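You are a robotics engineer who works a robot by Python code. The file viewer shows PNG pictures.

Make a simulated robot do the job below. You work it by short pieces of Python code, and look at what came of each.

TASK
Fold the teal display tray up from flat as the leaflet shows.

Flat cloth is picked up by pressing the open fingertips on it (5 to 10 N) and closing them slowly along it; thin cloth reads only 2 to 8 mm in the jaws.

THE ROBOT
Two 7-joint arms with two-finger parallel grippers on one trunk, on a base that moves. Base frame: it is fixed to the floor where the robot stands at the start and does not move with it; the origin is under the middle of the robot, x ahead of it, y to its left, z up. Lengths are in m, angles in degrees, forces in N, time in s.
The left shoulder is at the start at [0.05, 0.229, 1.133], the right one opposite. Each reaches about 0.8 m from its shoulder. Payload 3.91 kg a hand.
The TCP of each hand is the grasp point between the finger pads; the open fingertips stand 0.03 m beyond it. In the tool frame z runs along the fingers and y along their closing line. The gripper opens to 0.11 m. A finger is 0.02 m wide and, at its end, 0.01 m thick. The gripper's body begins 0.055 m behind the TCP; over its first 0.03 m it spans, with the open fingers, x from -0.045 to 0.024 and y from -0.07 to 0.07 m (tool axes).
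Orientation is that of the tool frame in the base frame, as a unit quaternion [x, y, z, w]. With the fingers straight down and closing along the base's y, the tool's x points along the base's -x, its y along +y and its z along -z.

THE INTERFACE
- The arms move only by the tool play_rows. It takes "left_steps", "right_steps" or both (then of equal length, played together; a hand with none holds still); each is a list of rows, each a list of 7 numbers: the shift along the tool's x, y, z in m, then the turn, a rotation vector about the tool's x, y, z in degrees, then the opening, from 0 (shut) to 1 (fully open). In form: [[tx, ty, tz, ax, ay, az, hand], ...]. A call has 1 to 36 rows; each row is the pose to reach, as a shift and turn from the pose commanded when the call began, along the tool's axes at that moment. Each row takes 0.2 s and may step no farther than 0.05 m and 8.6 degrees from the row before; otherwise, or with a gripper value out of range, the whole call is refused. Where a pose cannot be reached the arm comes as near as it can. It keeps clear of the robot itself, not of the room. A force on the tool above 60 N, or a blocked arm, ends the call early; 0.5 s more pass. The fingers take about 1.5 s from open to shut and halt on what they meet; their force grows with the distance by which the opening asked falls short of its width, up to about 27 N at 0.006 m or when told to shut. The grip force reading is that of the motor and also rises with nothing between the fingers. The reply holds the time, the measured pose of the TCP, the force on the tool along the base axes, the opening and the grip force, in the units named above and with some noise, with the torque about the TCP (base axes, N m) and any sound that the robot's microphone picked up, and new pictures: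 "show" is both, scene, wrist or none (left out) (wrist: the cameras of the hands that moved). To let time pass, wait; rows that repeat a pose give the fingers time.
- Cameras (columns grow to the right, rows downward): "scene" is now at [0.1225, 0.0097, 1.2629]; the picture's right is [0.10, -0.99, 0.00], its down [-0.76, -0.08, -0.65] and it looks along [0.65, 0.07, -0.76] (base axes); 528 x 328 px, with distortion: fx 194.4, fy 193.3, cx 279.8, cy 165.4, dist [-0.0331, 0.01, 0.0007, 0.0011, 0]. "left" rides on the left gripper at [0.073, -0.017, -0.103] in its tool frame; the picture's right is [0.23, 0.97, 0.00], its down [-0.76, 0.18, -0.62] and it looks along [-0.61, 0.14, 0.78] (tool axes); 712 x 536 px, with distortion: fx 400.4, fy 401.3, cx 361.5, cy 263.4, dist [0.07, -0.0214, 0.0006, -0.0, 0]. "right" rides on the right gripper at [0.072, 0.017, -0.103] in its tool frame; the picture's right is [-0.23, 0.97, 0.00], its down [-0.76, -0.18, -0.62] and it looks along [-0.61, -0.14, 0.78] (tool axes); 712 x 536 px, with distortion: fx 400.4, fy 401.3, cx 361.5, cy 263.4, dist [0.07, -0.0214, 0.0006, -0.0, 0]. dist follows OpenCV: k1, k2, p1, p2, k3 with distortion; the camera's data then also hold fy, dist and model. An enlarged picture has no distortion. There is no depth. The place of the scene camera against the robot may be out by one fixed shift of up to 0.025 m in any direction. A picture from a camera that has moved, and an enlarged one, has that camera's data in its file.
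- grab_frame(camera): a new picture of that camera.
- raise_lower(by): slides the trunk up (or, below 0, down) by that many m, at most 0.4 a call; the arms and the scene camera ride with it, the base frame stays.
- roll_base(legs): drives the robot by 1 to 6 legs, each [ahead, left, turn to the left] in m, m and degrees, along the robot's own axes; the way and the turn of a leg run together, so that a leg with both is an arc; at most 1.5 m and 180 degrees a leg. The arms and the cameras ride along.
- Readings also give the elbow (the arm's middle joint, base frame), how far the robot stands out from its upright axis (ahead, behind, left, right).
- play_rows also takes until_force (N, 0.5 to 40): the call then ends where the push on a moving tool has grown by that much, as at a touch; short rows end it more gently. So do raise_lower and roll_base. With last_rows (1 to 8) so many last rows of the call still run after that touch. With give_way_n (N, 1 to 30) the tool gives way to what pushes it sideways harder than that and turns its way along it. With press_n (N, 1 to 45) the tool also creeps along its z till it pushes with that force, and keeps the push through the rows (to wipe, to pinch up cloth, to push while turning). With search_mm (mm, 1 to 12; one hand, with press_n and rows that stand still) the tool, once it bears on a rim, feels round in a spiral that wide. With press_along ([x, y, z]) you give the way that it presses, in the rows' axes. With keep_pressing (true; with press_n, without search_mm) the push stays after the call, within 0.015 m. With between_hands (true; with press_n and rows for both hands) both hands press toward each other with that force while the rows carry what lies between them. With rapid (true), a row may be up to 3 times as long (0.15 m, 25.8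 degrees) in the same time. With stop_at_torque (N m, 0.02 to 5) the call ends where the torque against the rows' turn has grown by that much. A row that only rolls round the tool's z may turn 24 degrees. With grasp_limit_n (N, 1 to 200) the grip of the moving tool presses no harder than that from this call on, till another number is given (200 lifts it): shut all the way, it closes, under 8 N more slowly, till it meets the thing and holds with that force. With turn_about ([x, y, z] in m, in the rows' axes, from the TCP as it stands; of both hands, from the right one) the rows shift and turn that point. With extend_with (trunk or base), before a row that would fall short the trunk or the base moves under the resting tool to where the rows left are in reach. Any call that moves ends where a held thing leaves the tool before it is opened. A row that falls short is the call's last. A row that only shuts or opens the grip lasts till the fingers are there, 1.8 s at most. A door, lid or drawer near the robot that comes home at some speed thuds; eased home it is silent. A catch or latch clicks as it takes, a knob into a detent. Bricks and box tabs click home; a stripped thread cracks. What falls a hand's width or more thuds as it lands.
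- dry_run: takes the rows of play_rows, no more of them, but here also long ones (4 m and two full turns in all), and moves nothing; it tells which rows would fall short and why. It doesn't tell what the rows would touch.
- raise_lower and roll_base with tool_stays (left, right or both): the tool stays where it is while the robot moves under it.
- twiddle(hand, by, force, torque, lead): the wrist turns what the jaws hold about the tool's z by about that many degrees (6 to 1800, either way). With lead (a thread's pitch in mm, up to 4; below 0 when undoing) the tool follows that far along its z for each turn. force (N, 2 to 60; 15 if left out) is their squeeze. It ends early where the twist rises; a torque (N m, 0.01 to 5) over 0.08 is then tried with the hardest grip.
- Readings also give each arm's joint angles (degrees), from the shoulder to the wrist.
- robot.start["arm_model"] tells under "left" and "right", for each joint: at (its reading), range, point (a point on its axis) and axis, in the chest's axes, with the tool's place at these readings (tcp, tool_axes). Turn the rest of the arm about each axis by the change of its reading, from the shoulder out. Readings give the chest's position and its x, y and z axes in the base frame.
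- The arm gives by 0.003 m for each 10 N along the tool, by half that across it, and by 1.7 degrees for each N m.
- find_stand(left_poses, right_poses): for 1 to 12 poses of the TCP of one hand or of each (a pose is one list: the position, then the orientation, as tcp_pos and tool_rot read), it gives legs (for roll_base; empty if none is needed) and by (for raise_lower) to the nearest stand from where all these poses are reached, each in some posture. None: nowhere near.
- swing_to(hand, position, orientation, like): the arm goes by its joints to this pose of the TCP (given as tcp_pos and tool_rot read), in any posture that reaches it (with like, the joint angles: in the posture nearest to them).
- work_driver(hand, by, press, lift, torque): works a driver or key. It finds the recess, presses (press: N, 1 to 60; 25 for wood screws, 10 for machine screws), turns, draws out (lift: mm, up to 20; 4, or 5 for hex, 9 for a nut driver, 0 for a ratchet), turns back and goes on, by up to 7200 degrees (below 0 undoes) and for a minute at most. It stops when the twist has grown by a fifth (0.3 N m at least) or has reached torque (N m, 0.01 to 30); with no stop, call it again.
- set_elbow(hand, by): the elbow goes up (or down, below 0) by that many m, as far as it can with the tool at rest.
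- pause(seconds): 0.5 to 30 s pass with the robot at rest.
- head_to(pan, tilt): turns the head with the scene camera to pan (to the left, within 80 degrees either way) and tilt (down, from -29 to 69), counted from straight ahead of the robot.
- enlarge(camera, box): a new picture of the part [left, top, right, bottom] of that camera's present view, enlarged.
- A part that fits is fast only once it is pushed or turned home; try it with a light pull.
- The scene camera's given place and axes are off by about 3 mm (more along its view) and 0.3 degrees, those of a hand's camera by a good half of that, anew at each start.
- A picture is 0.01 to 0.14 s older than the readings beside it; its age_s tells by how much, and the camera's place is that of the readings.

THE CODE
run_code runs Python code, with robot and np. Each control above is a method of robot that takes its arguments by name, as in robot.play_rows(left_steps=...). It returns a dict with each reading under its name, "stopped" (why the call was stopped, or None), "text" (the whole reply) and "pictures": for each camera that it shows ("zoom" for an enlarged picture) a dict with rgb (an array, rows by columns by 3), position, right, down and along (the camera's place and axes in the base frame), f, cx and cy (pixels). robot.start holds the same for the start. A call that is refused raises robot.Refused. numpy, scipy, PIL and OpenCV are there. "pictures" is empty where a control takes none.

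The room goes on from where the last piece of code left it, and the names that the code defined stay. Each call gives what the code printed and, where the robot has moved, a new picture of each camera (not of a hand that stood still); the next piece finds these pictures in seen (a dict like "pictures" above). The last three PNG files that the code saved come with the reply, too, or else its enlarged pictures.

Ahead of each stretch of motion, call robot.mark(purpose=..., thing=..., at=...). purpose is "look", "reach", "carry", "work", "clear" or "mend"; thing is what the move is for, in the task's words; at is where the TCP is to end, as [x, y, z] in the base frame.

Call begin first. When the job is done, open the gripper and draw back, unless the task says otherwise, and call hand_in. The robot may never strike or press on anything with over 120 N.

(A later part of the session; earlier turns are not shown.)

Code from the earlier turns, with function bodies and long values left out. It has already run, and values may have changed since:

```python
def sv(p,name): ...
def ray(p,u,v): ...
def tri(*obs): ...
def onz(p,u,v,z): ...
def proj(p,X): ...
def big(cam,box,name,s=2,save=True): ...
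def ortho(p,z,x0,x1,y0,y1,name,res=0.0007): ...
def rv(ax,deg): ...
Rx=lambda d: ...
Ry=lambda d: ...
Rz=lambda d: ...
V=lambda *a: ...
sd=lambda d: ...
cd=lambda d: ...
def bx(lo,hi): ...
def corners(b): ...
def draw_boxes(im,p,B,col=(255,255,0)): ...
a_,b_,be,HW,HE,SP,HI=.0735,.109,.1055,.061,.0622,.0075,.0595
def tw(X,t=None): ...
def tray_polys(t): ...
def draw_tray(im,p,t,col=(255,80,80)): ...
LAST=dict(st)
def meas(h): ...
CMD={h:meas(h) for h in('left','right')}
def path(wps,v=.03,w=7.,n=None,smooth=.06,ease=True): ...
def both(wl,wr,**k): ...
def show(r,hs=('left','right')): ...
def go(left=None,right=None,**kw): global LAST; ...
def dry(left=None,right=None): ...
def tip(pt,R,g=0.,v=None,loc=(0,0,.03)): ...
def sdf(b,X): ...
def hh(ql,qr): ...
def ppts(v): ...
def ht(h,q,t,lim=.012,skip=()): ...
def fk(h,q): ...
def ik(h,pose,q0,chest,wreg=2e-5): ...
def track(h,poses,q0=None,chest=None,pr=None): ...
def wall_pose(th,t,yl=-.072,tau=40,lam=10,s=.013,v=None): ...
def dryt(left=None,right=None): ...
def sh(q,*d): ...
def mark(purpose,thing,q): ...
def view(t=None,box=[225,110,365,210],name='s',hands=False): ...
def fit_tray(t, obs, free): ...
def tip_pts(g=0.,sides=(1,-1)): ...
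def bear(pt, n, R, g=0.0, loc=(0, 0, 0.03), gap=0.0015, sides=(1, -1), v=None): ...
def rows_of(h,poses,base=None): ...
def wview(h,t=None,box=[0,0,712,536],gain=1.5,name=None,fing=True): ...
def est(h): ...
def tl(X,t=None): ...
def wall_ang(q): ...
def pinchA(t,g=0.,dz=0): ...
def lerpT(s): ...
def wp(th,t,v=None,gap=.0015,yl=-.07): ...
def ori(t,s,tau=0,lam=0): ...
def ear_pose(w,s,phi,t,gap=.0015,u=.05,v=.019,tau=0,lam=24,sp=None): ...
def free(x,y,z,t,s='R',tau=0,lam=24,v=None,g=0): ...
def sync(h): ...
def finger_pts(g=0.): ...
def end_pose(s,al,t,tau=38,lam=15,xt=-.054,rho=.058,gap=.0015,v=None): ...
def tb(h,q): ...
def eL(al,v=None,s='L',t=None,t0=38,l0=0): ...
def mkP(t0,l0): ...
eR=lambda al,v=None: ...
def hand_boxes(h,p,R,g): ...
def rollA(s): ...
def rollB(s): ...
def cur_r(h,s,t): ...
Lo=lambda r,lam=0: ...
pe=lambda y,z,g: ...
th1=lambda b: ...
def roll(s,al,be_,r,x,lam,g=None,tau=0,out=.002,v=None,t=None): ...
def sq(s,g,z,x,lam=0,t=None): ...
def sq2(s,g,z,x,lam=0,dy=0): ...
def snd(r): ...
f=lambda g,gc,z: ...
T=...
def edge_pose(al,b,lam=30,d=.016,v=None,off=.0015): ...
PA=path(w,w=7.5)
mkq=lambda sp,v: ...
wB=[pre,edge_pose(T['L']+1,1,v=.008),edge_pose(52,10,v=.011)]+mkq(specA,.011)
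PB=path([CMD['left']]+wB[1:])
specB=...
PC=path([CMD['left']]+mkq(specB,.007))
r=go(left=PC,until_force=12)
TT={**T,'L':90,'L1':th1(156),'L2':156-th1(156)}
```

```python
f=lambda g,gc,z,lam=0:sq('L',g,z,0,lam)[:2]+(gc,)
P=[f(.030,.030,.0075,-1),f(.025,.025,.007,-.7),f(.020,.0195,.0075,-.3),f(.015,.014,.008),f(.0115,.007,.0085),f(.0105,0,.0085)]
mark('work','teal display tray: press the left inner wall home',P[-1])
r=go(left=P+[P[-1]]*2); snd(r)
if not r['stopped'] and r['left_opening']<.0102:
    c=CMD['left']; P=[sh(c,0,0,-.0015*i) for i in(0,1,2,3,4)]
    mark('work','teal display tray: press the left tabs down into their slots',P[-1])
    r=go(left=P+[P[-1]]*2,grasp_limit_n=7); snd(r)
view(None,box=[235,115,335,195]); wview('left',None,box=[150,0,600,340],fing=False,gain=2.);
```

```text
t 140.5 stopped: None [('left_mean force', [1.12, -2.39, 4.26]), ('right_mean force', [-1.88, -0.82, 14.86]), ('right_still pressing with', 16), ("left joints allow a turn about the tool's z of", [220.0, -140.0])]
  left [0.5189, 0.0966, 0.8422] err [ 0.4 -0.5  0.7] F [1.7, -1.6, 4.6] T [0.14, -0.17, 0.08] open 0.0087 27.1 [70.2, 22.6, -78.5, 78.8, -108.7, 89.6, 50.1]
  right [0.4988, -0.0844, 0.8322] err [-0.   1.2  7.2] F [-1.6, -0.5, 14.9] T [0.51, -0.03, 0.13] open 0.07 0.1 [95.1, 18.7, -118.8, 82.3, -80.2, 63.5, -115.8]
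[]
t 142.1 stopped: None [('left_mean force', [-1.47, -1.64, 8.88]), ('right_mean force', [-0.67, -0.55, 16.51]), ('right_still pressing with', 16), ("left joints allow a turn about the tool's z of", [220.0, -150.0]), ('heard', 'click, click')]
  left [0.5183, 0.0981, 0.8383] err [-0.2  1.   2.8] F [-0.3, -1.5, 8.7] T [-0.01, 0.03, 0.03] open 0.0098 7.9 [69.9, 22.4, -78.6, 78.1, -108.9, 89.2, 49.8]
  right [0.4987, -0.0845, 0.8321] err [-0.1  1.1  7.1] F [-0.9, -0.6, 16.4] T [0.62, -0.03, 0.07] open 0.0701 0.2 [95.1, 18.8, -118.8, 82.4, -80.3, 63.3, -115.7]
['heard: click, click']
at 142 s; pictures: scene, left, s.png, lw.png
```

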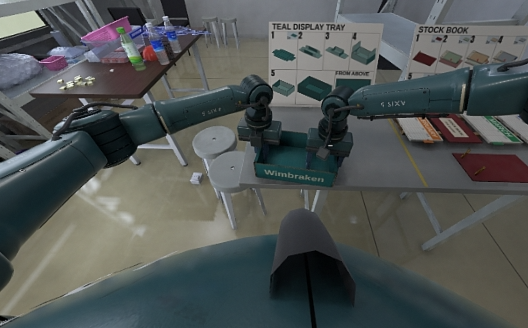

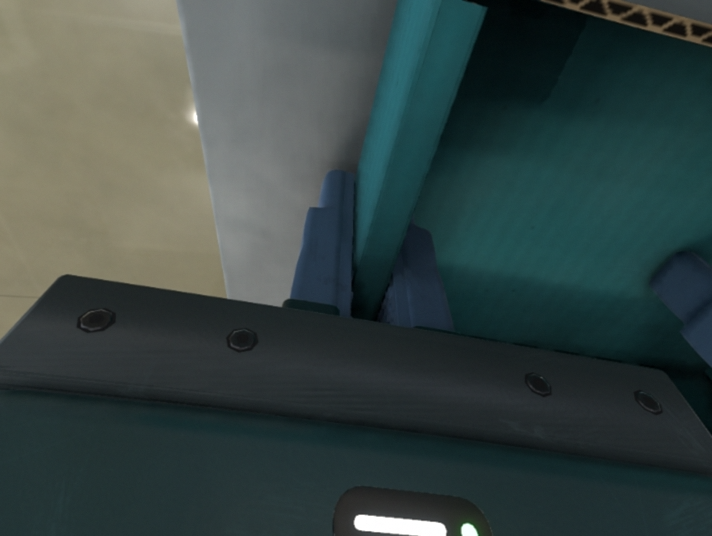

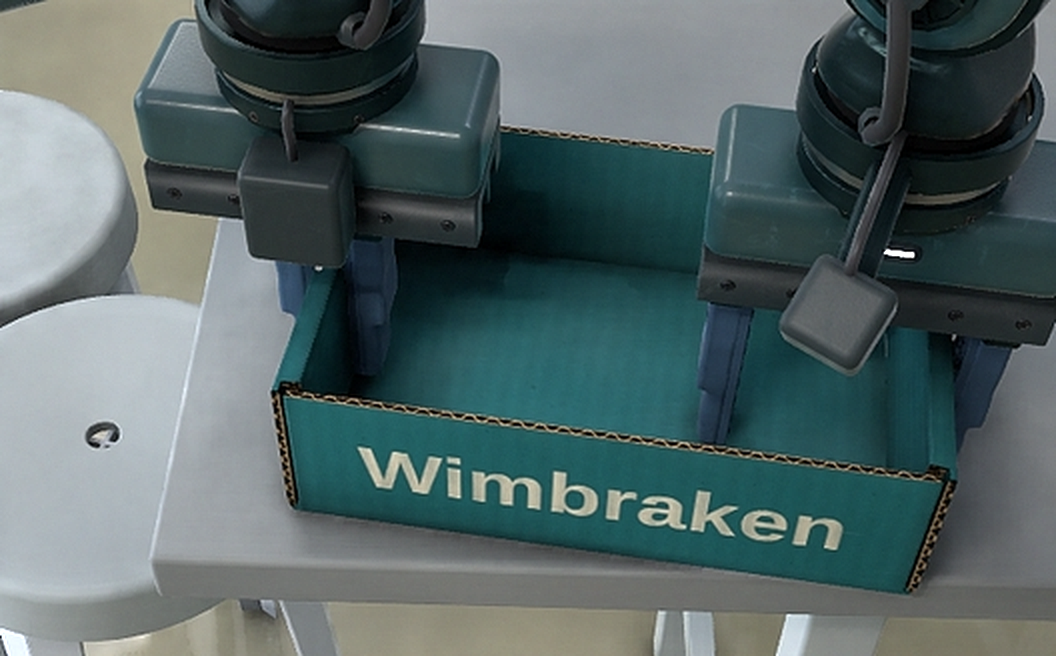

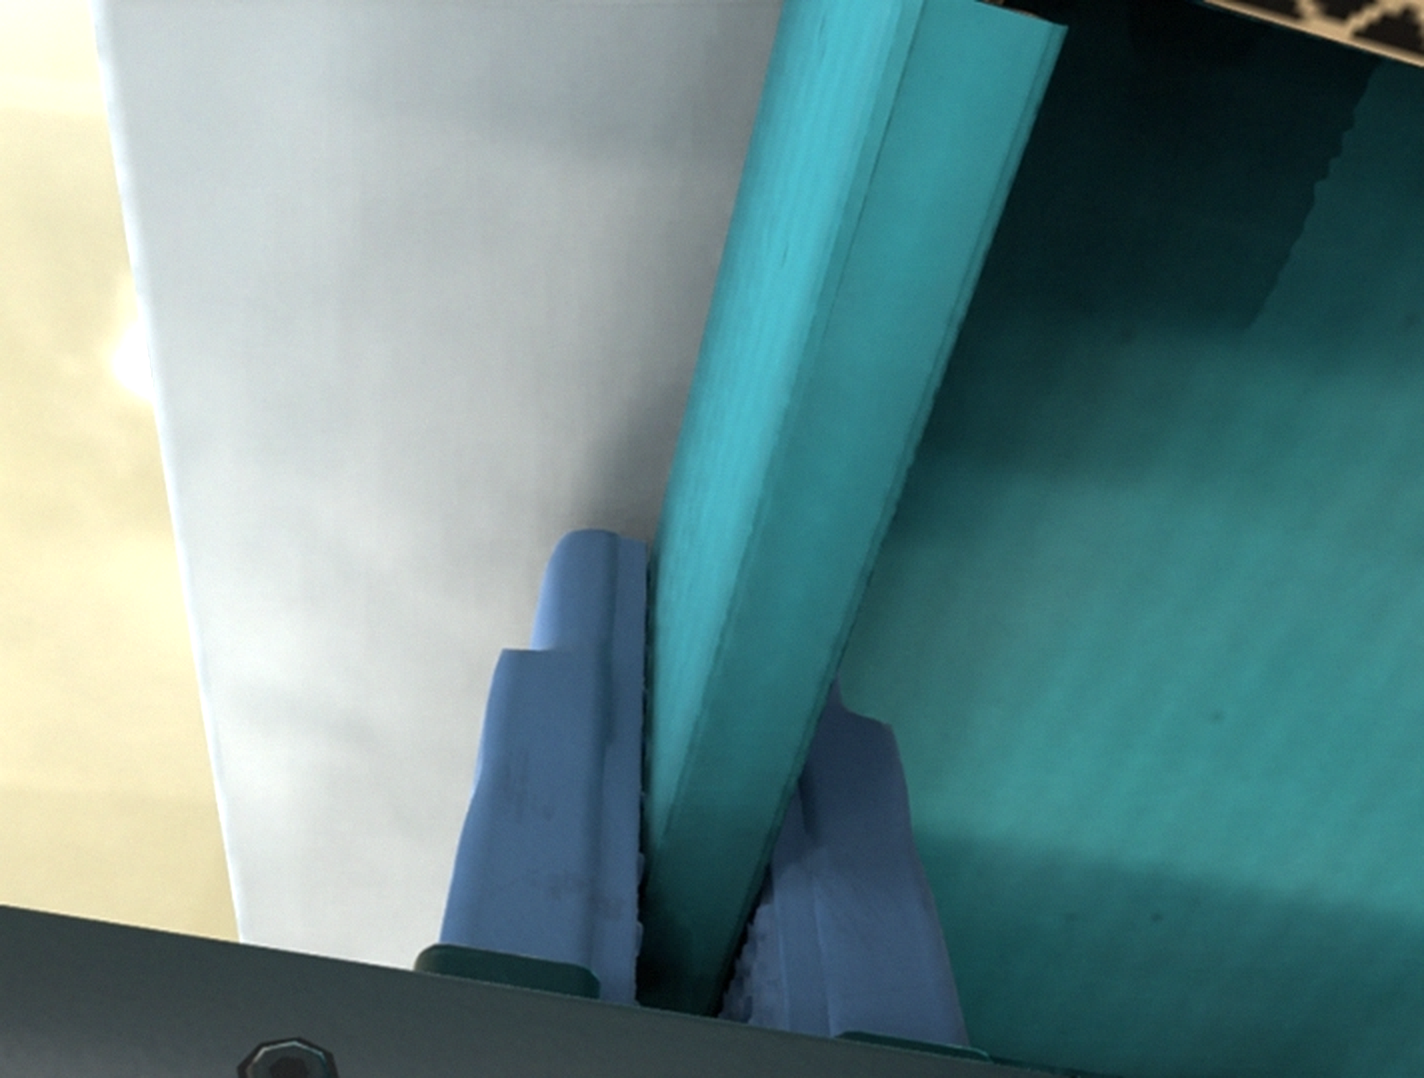

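```python
wview('right',None,box=[225,70,345,190],fing=False,gain=2.2)
view(None,box=[324,160,344,178],name='e')
view(None,box=[246,152,266,170],name='e2')
```

```text
at 142 s; pictures: rw.png, e.png, e2.png
```

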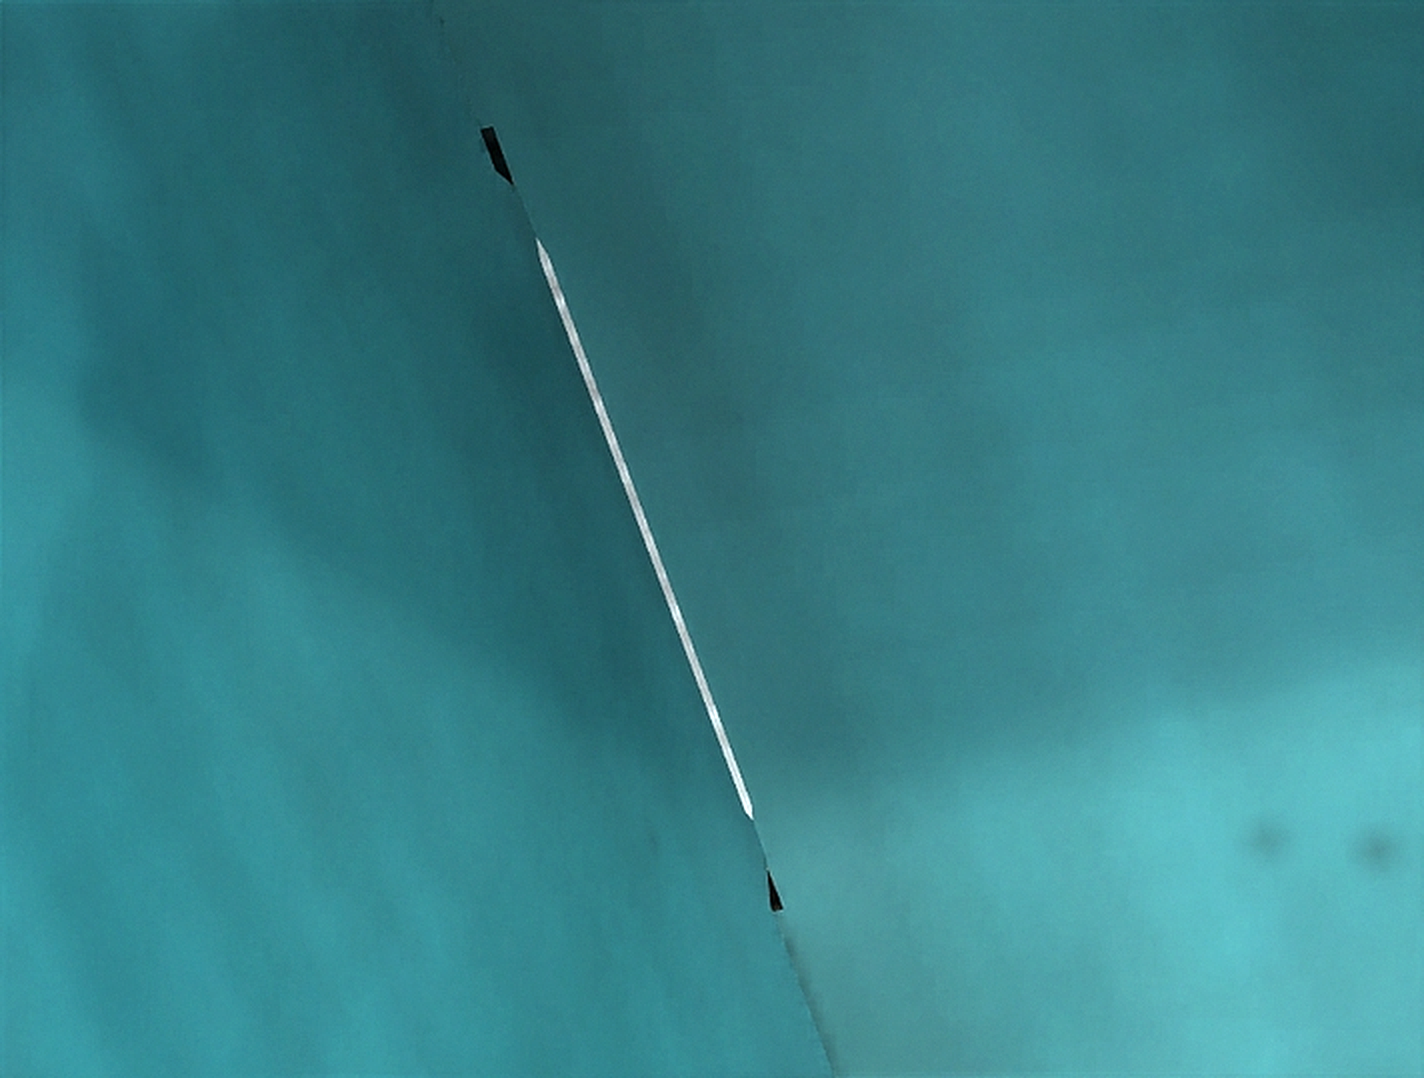

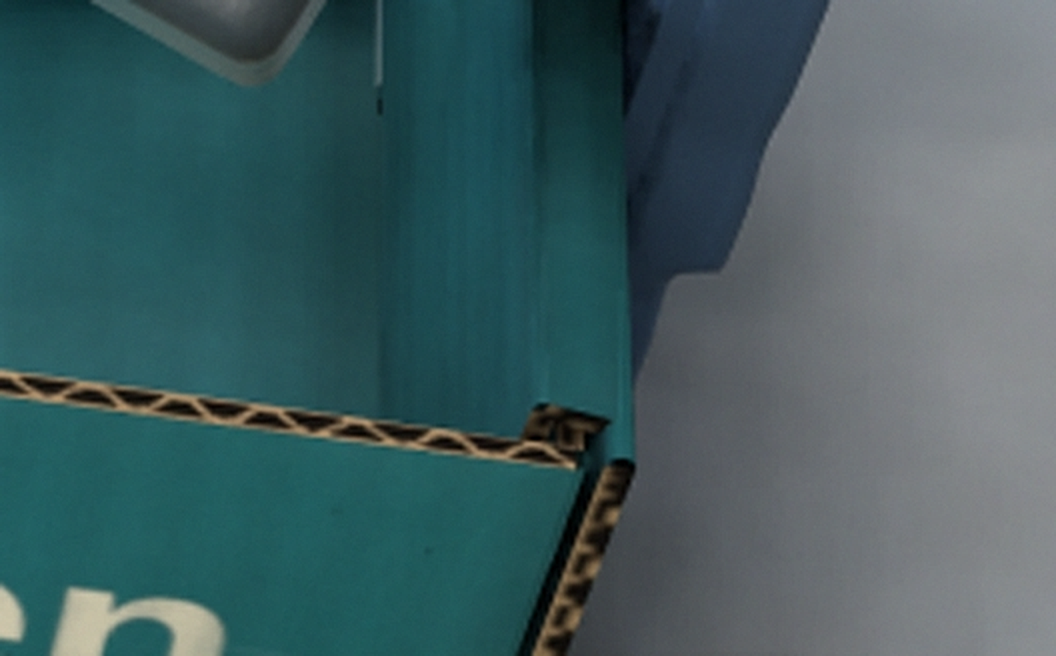

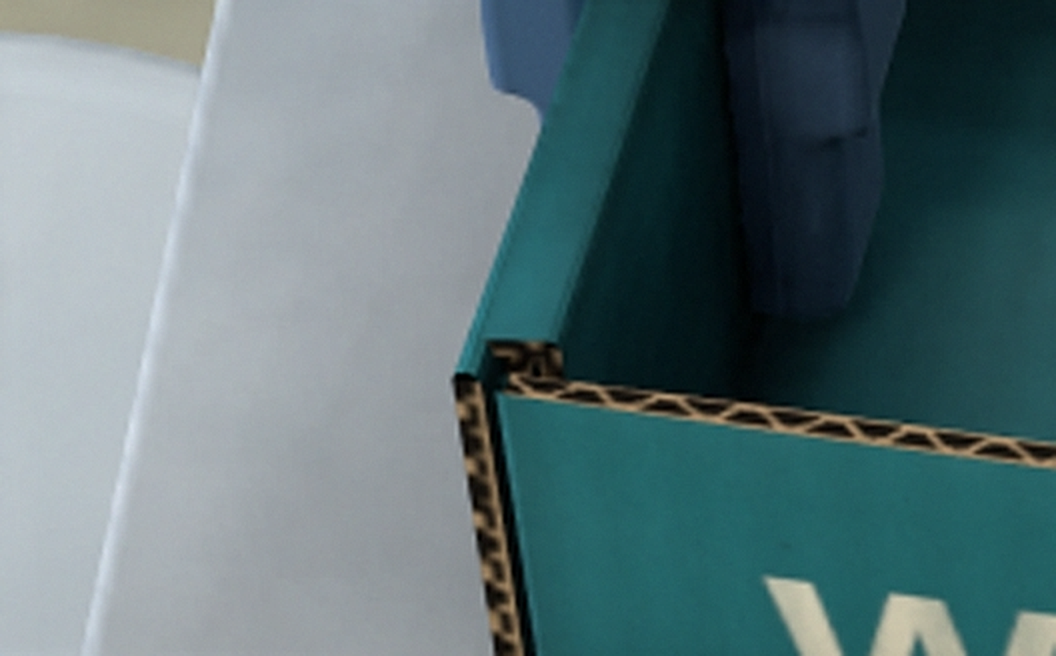

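```python
T['c']=T['c']+V(0,.0012,0)
for h in CMD: CMD[h]=(est(h),)+CMD[h][1:]
cl,cr=CMD['left'],CMD['right']; ml,mr=meas('left'),meas('right'); d=V(.036,0,0)
T3={**T,'c':T['c']+d,'L':90,'L1':90,'L2':90}
top=lambda s,z,g=0,v=None:free(0,(1 if s=='L' else -1)*(b_-.0105),z,T3,s,lam=0,g=g,v=v)
Rp=path([cr,(mr[0]+V(0,-.004,.012),cr[1],.07,.012),(mr[0]+V(0,-.012,.07),cr[1],.05,.022),top('R',.078,.012),top('R',.071)])
Lp=[cl]*3+[(ml[0],cl[1],0)]*3; Lp+=path([Lp[-1],(ml[0]+d,cl[1],0)],n=len(Rp)-6)
print(len(Rp),[ht('right',q,T,.006,skip=['floor']) for q in Rp[:7]],dryt(Lp,Rp))
mark('carry','teal display tray: slide it fully onto the table',Lp[-1])
r=go(Lp,Rp); snd(r); sync('right')
c=CMD['left']=(est('left'),)+CMD['left'][1:]
Lp=[(c[0],c[1],.024)]+path([(c[0],c[1],.024),(c[0]+V(0,0,.064),c[1],.024,.022),top('L',.075,.012),top('L',.071)])
mark('reach','teal display tray: top of the left inner wall',Lp[-1])
r=go(left=Lp,grasp_limit_n=200); snd(r); sync('left')
T=T3; view(T,box=[240,110,350,195],hands=True)
```

```text
10 [[('R', 'tip-1', 5.0), ('R1', 'fin-1', 5.0)], [], [], [], [], [], []] every row is in reach
t 144.5 stopped: None [("left joints allow a turn about the tool's z of", [210.0, -130.0]), ("right joints allow a turn about the tool's z of", [310.0, -40.0])]
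  left [0.5542, 0.0974, 0.8362] err [-0.1 -0.7 -2.1] F [0.0, 0.6, 0.5] T [0.02, 0.02, 0.0] open 0.0094 7.6 [71.7, 17.7, -78.4, 66.5, -108.3, 88.1, 43.2]
  right [0.5406, -0.1056, 0.9035] err [ 0.6 -0.5 -0.5] F [0.5, -0.3, 0.7] T [-0.01, 0.02, -0.01] open 0.0 21.1 [99.9, 19.6, -114.0, 74.7, -74.9, 73.7, -124.8]
[]
t 147.2 stopped: None [("left joints allow a turn about the tool's z of", [210.0, -130.0])]
  left [0.5534, 0.0927, 0.9033] err [-0.6  1.3 -0.7] F [0.2, 0.8, 0.4] T [0.03, 0.01, 0.03] open 0.0 21.5 [77.5, 18.2, -75.9, 69.8, -104.7, 95.1, 45.4]
  right [0.5406, -0.1056, 0.9036] err [0.  0.  0.1] F [0.0, 0.1, 0.2] T [-0.02, 0.02, -0.02] open 0.0 21.1 [99.9, 19.6, -114.0, 74.7, -74.9, 73.7, -124.8]
[]
at 147 s; pictures: scene, right, left, s.png, so.png
```

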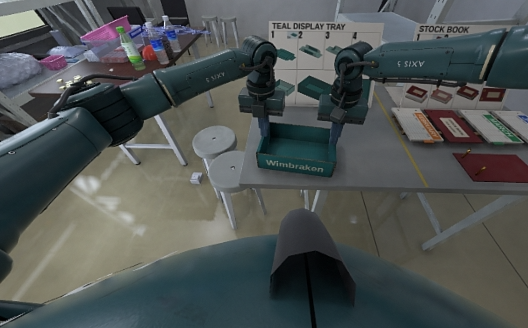

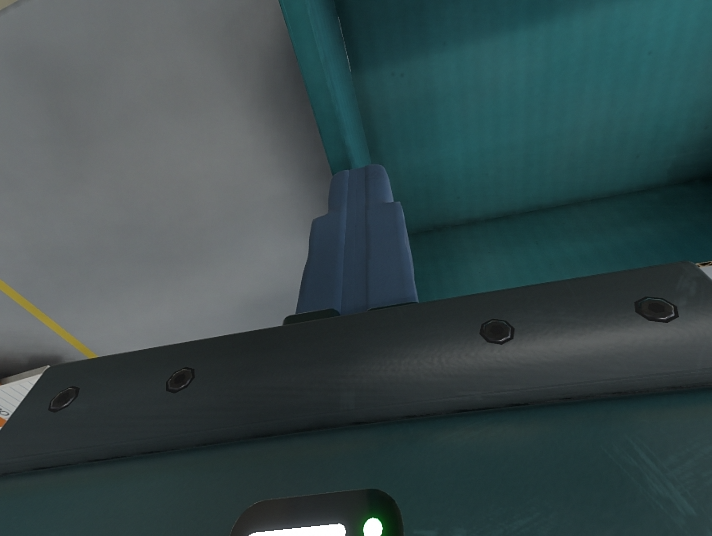

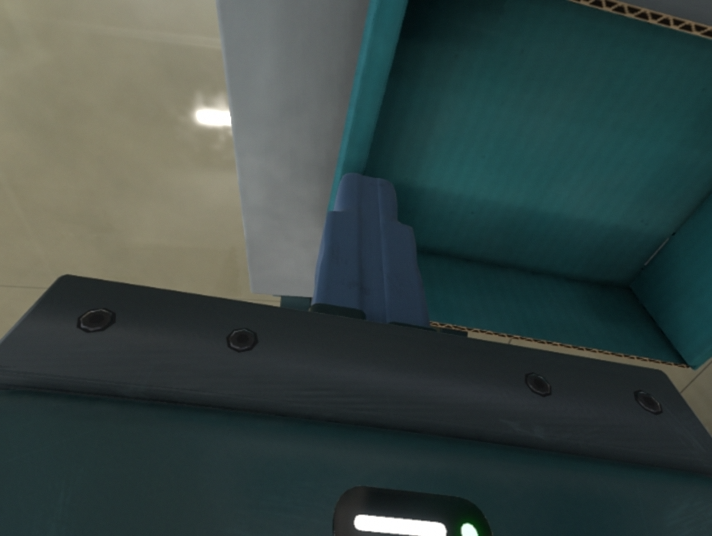

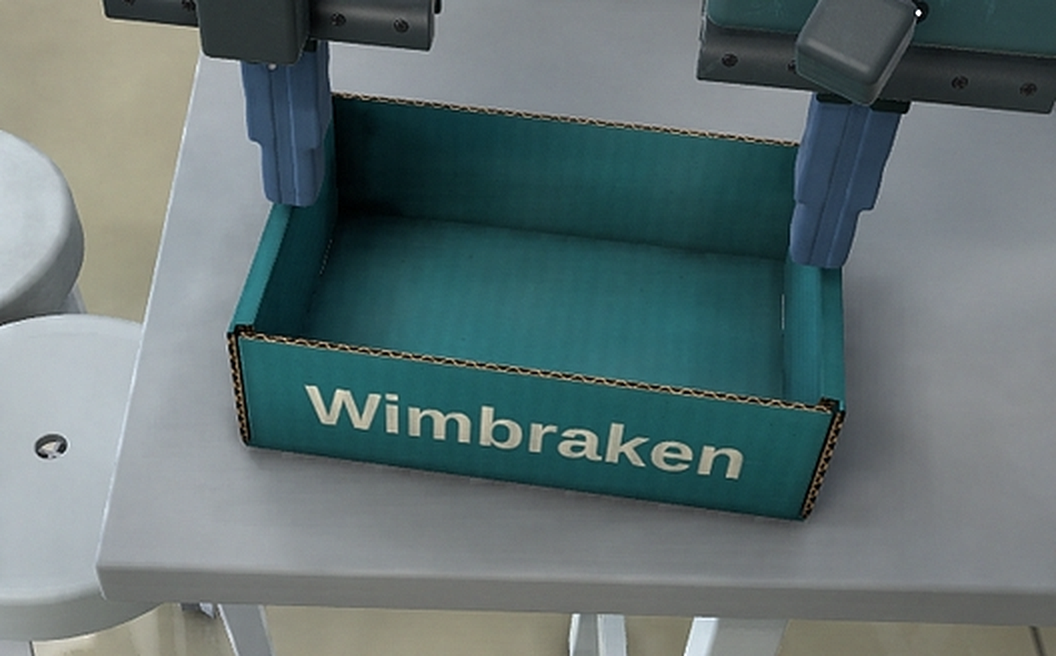

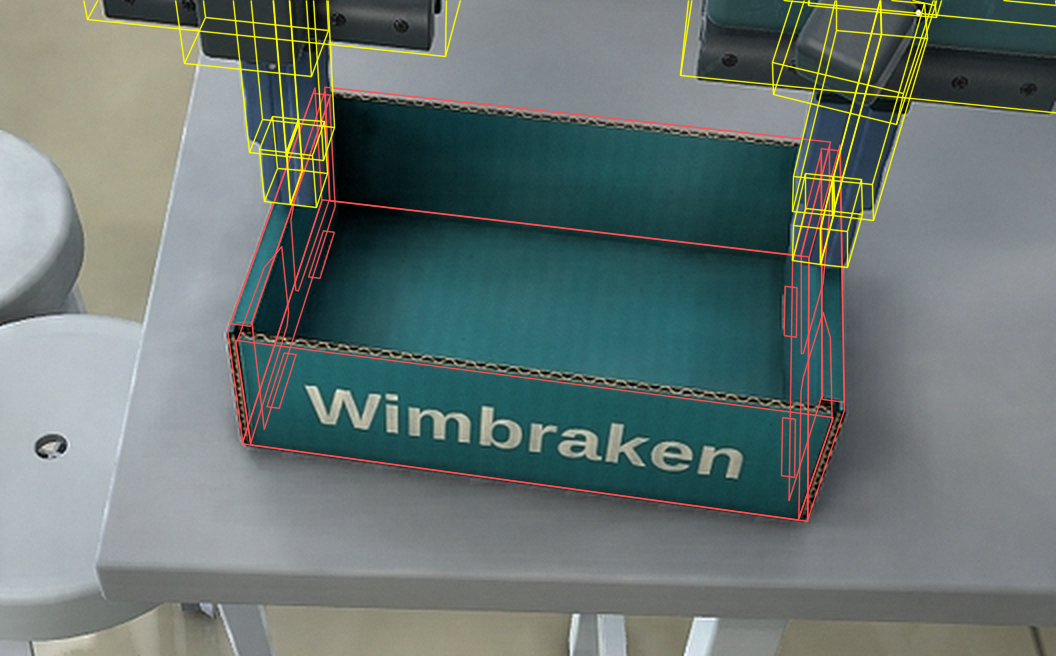

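```python
wview('right',None,box=[290,0,410,100],fing=False,gain=2.2,name='before')
mark('work','teal display tray: press the tops of both inner walls down',top('R',.062))
Lp=[sh(CMD['left'],0,-.001,-.004)]+[sh(CMD['left'],0,-.0012,-.007)]*5; Rp=[sh(CMD['right'],0,.0005,-.004)]+[sh(CMD['right'],0,.0007,-.007)]*5
r=go(Lp,Rp,press_n=12); snd(r); print(tl(meas('left')[0]),tl(meas('right')[0]))
wview('right',None,box=[290,0,410,100],fing=False,gain=2.2); view(None,box=[240,110,350,195])
```

```text
t 148.7 stopped: None [('left_mean force', [-2.09, 0.46, 13.47]), ('right_mean force', [-0.64, -0.61, 13.8]), ("left joints allow a turn about the tool's z of", [210.0, -130.0]), ("right joints allow a turn about the tool's z of", [310.0, -40.0])]
  left [0.5536, 0.0902, 0.8955] err [-0.3  0.1  6.4] F [-1.6, 0.5, 12.7] T [0.08, 0.06, 0.02] open 0.0 21.3 [76.6, 17.8, -76.4, 69.0, -105.3, 93.9, 45.1]
  right [0.541, -0.1045, 0.8954] err [-0.2 -0.1  6. ] F [-1.0, -0.7, 12.1] T [-0.1, 0.01, 0.0] open 0.0 21.5 [98.8, 19.1, -114.2, 74.1, -75.8, 72.9, -124.7]
[]
[-0.0003  0.0973  0.0925] [ 0.001  -0.0978  0.0924]
at 149 s; pictures: scene, right, left, before.png, rw.png, s.png
```

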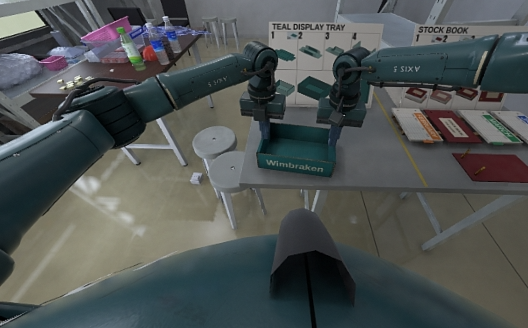

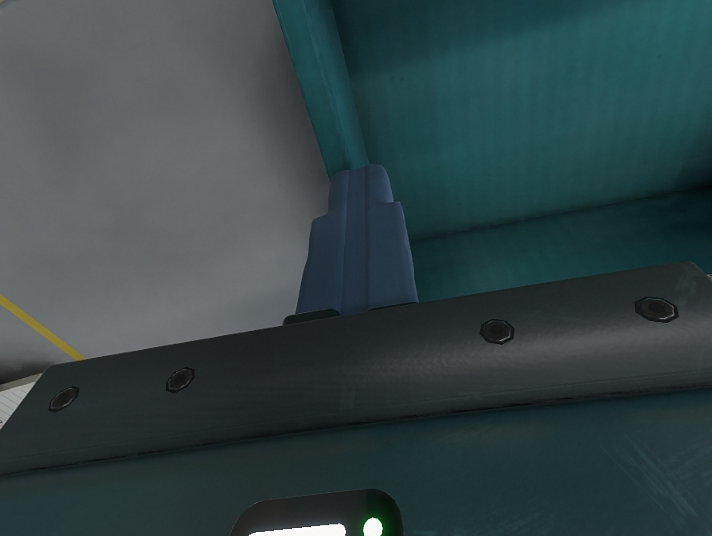

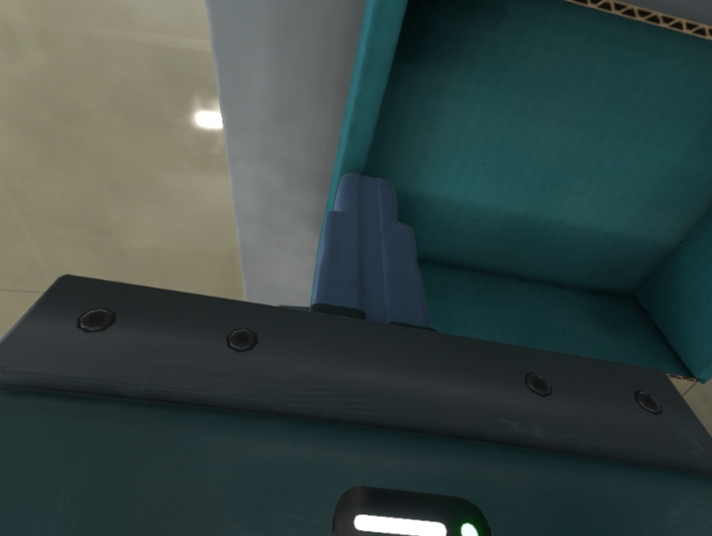

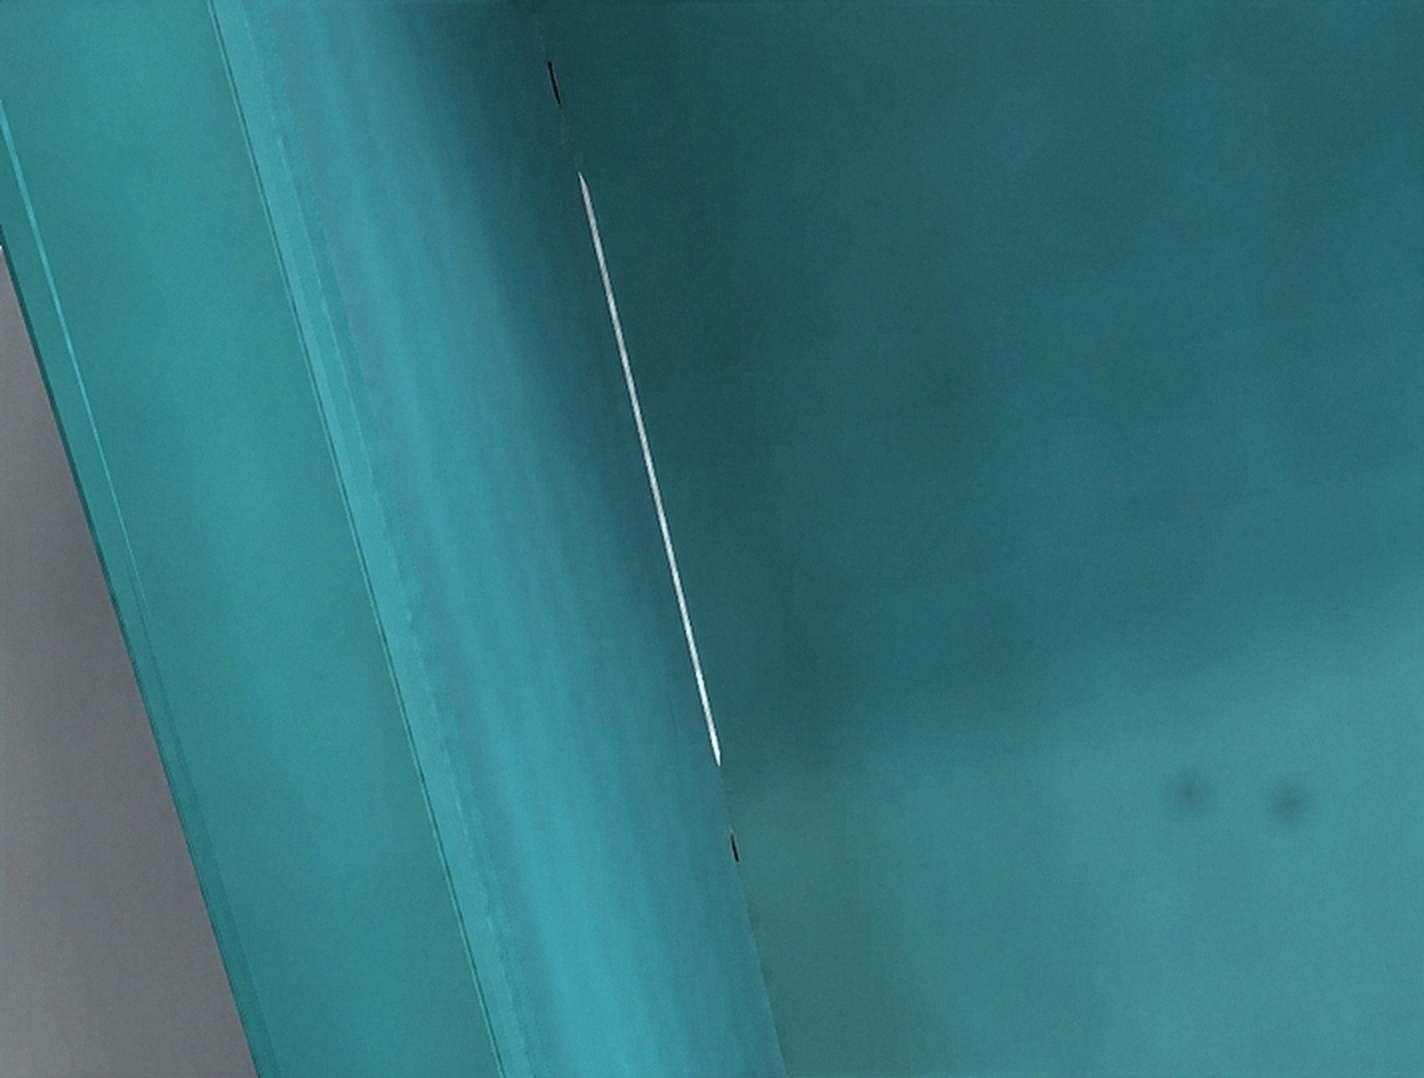

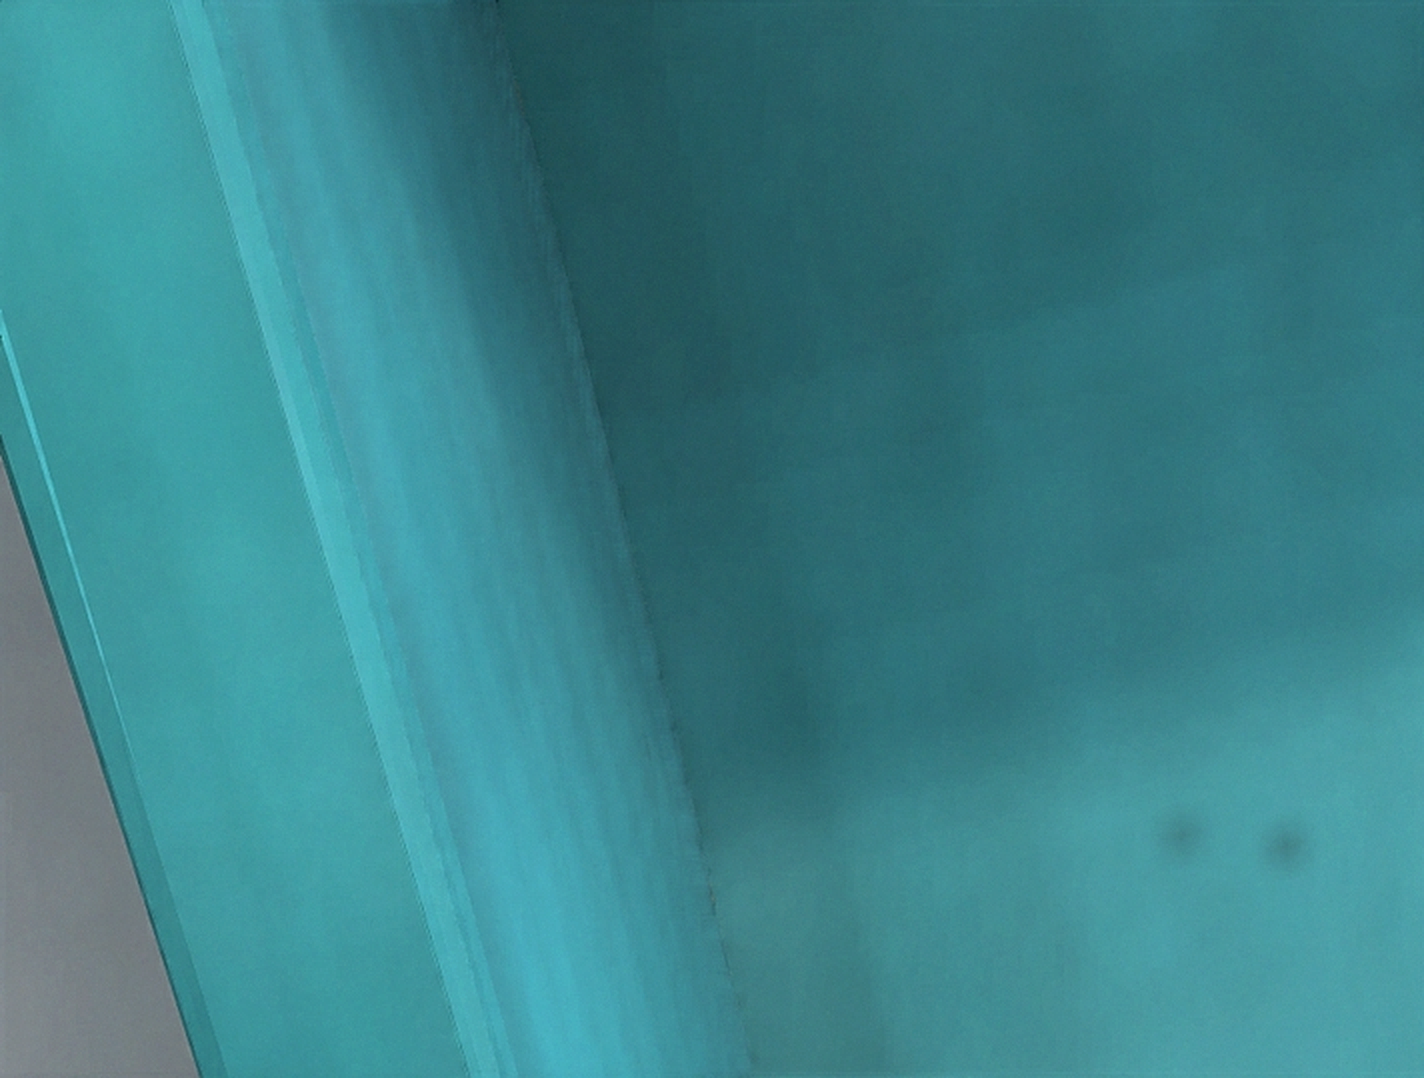

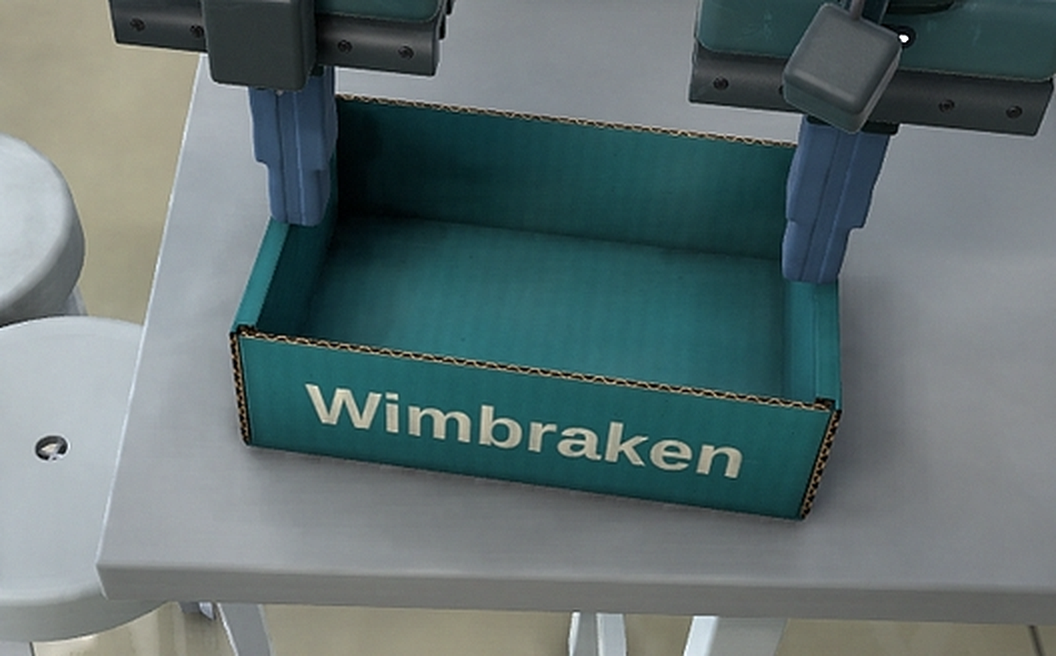

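```python
cl,cr=CMD['left'],CMD['right']
Lp,Rp=both([cl,sh(cl,0,0,.025)+(.015,),(cl[0]+V(-.08,.075,.13),cl[1],.11)],[cr,sh(cr,0,0,.025)+(.015,),(cr[0]+V(-.08,-.075,.13),cr[1],.11)])
print(dryt(Lp,Rp))
mark('clear','teal display tray',Rp[-1])
r=go(Lp,Rp); snd(r)
r=robot.pause(seconds=3); LAST.update(r); snd(r)
view(None,box=[250,115,345,185]); wview('right',None,box=[300,0,712,330],fing=False,gain=1.8); wview('left',None,box=[300,0,712,330],fing=False,gain=1.8);
```

```text
every row is in reach
t 151.5 stopped: None [("left joints allow a turn about the tool's z of", [220.0, -120.0]), ("right joints allow a turn about the tool's z of", [300.0, -50.0])]
  left [0.4746, 0.1671, 1.019] err [ 0.7  2.  -0.1] F [-0.2, 0.4, -0.6] T [0.01, 0.0, 0.01] open 0.1096 0.0 [90.3, 38.4, -77.2, 96.7, -88.0, 102.8, 54.4]
  right [0.461, -0.179, 1.0204] err [-0.2  0.4  1. ] F [0.0, -0.8, 0.3] T [-0.02, 0.0, -0.01] open 0.1098 0.0 [116.4, 39.7, -111.4, 100.5, -71.1, 83.4, -119.8]
[]
[]
at 154 s; pictures: scene, right, left, s.png, rw.png, lw.png
```

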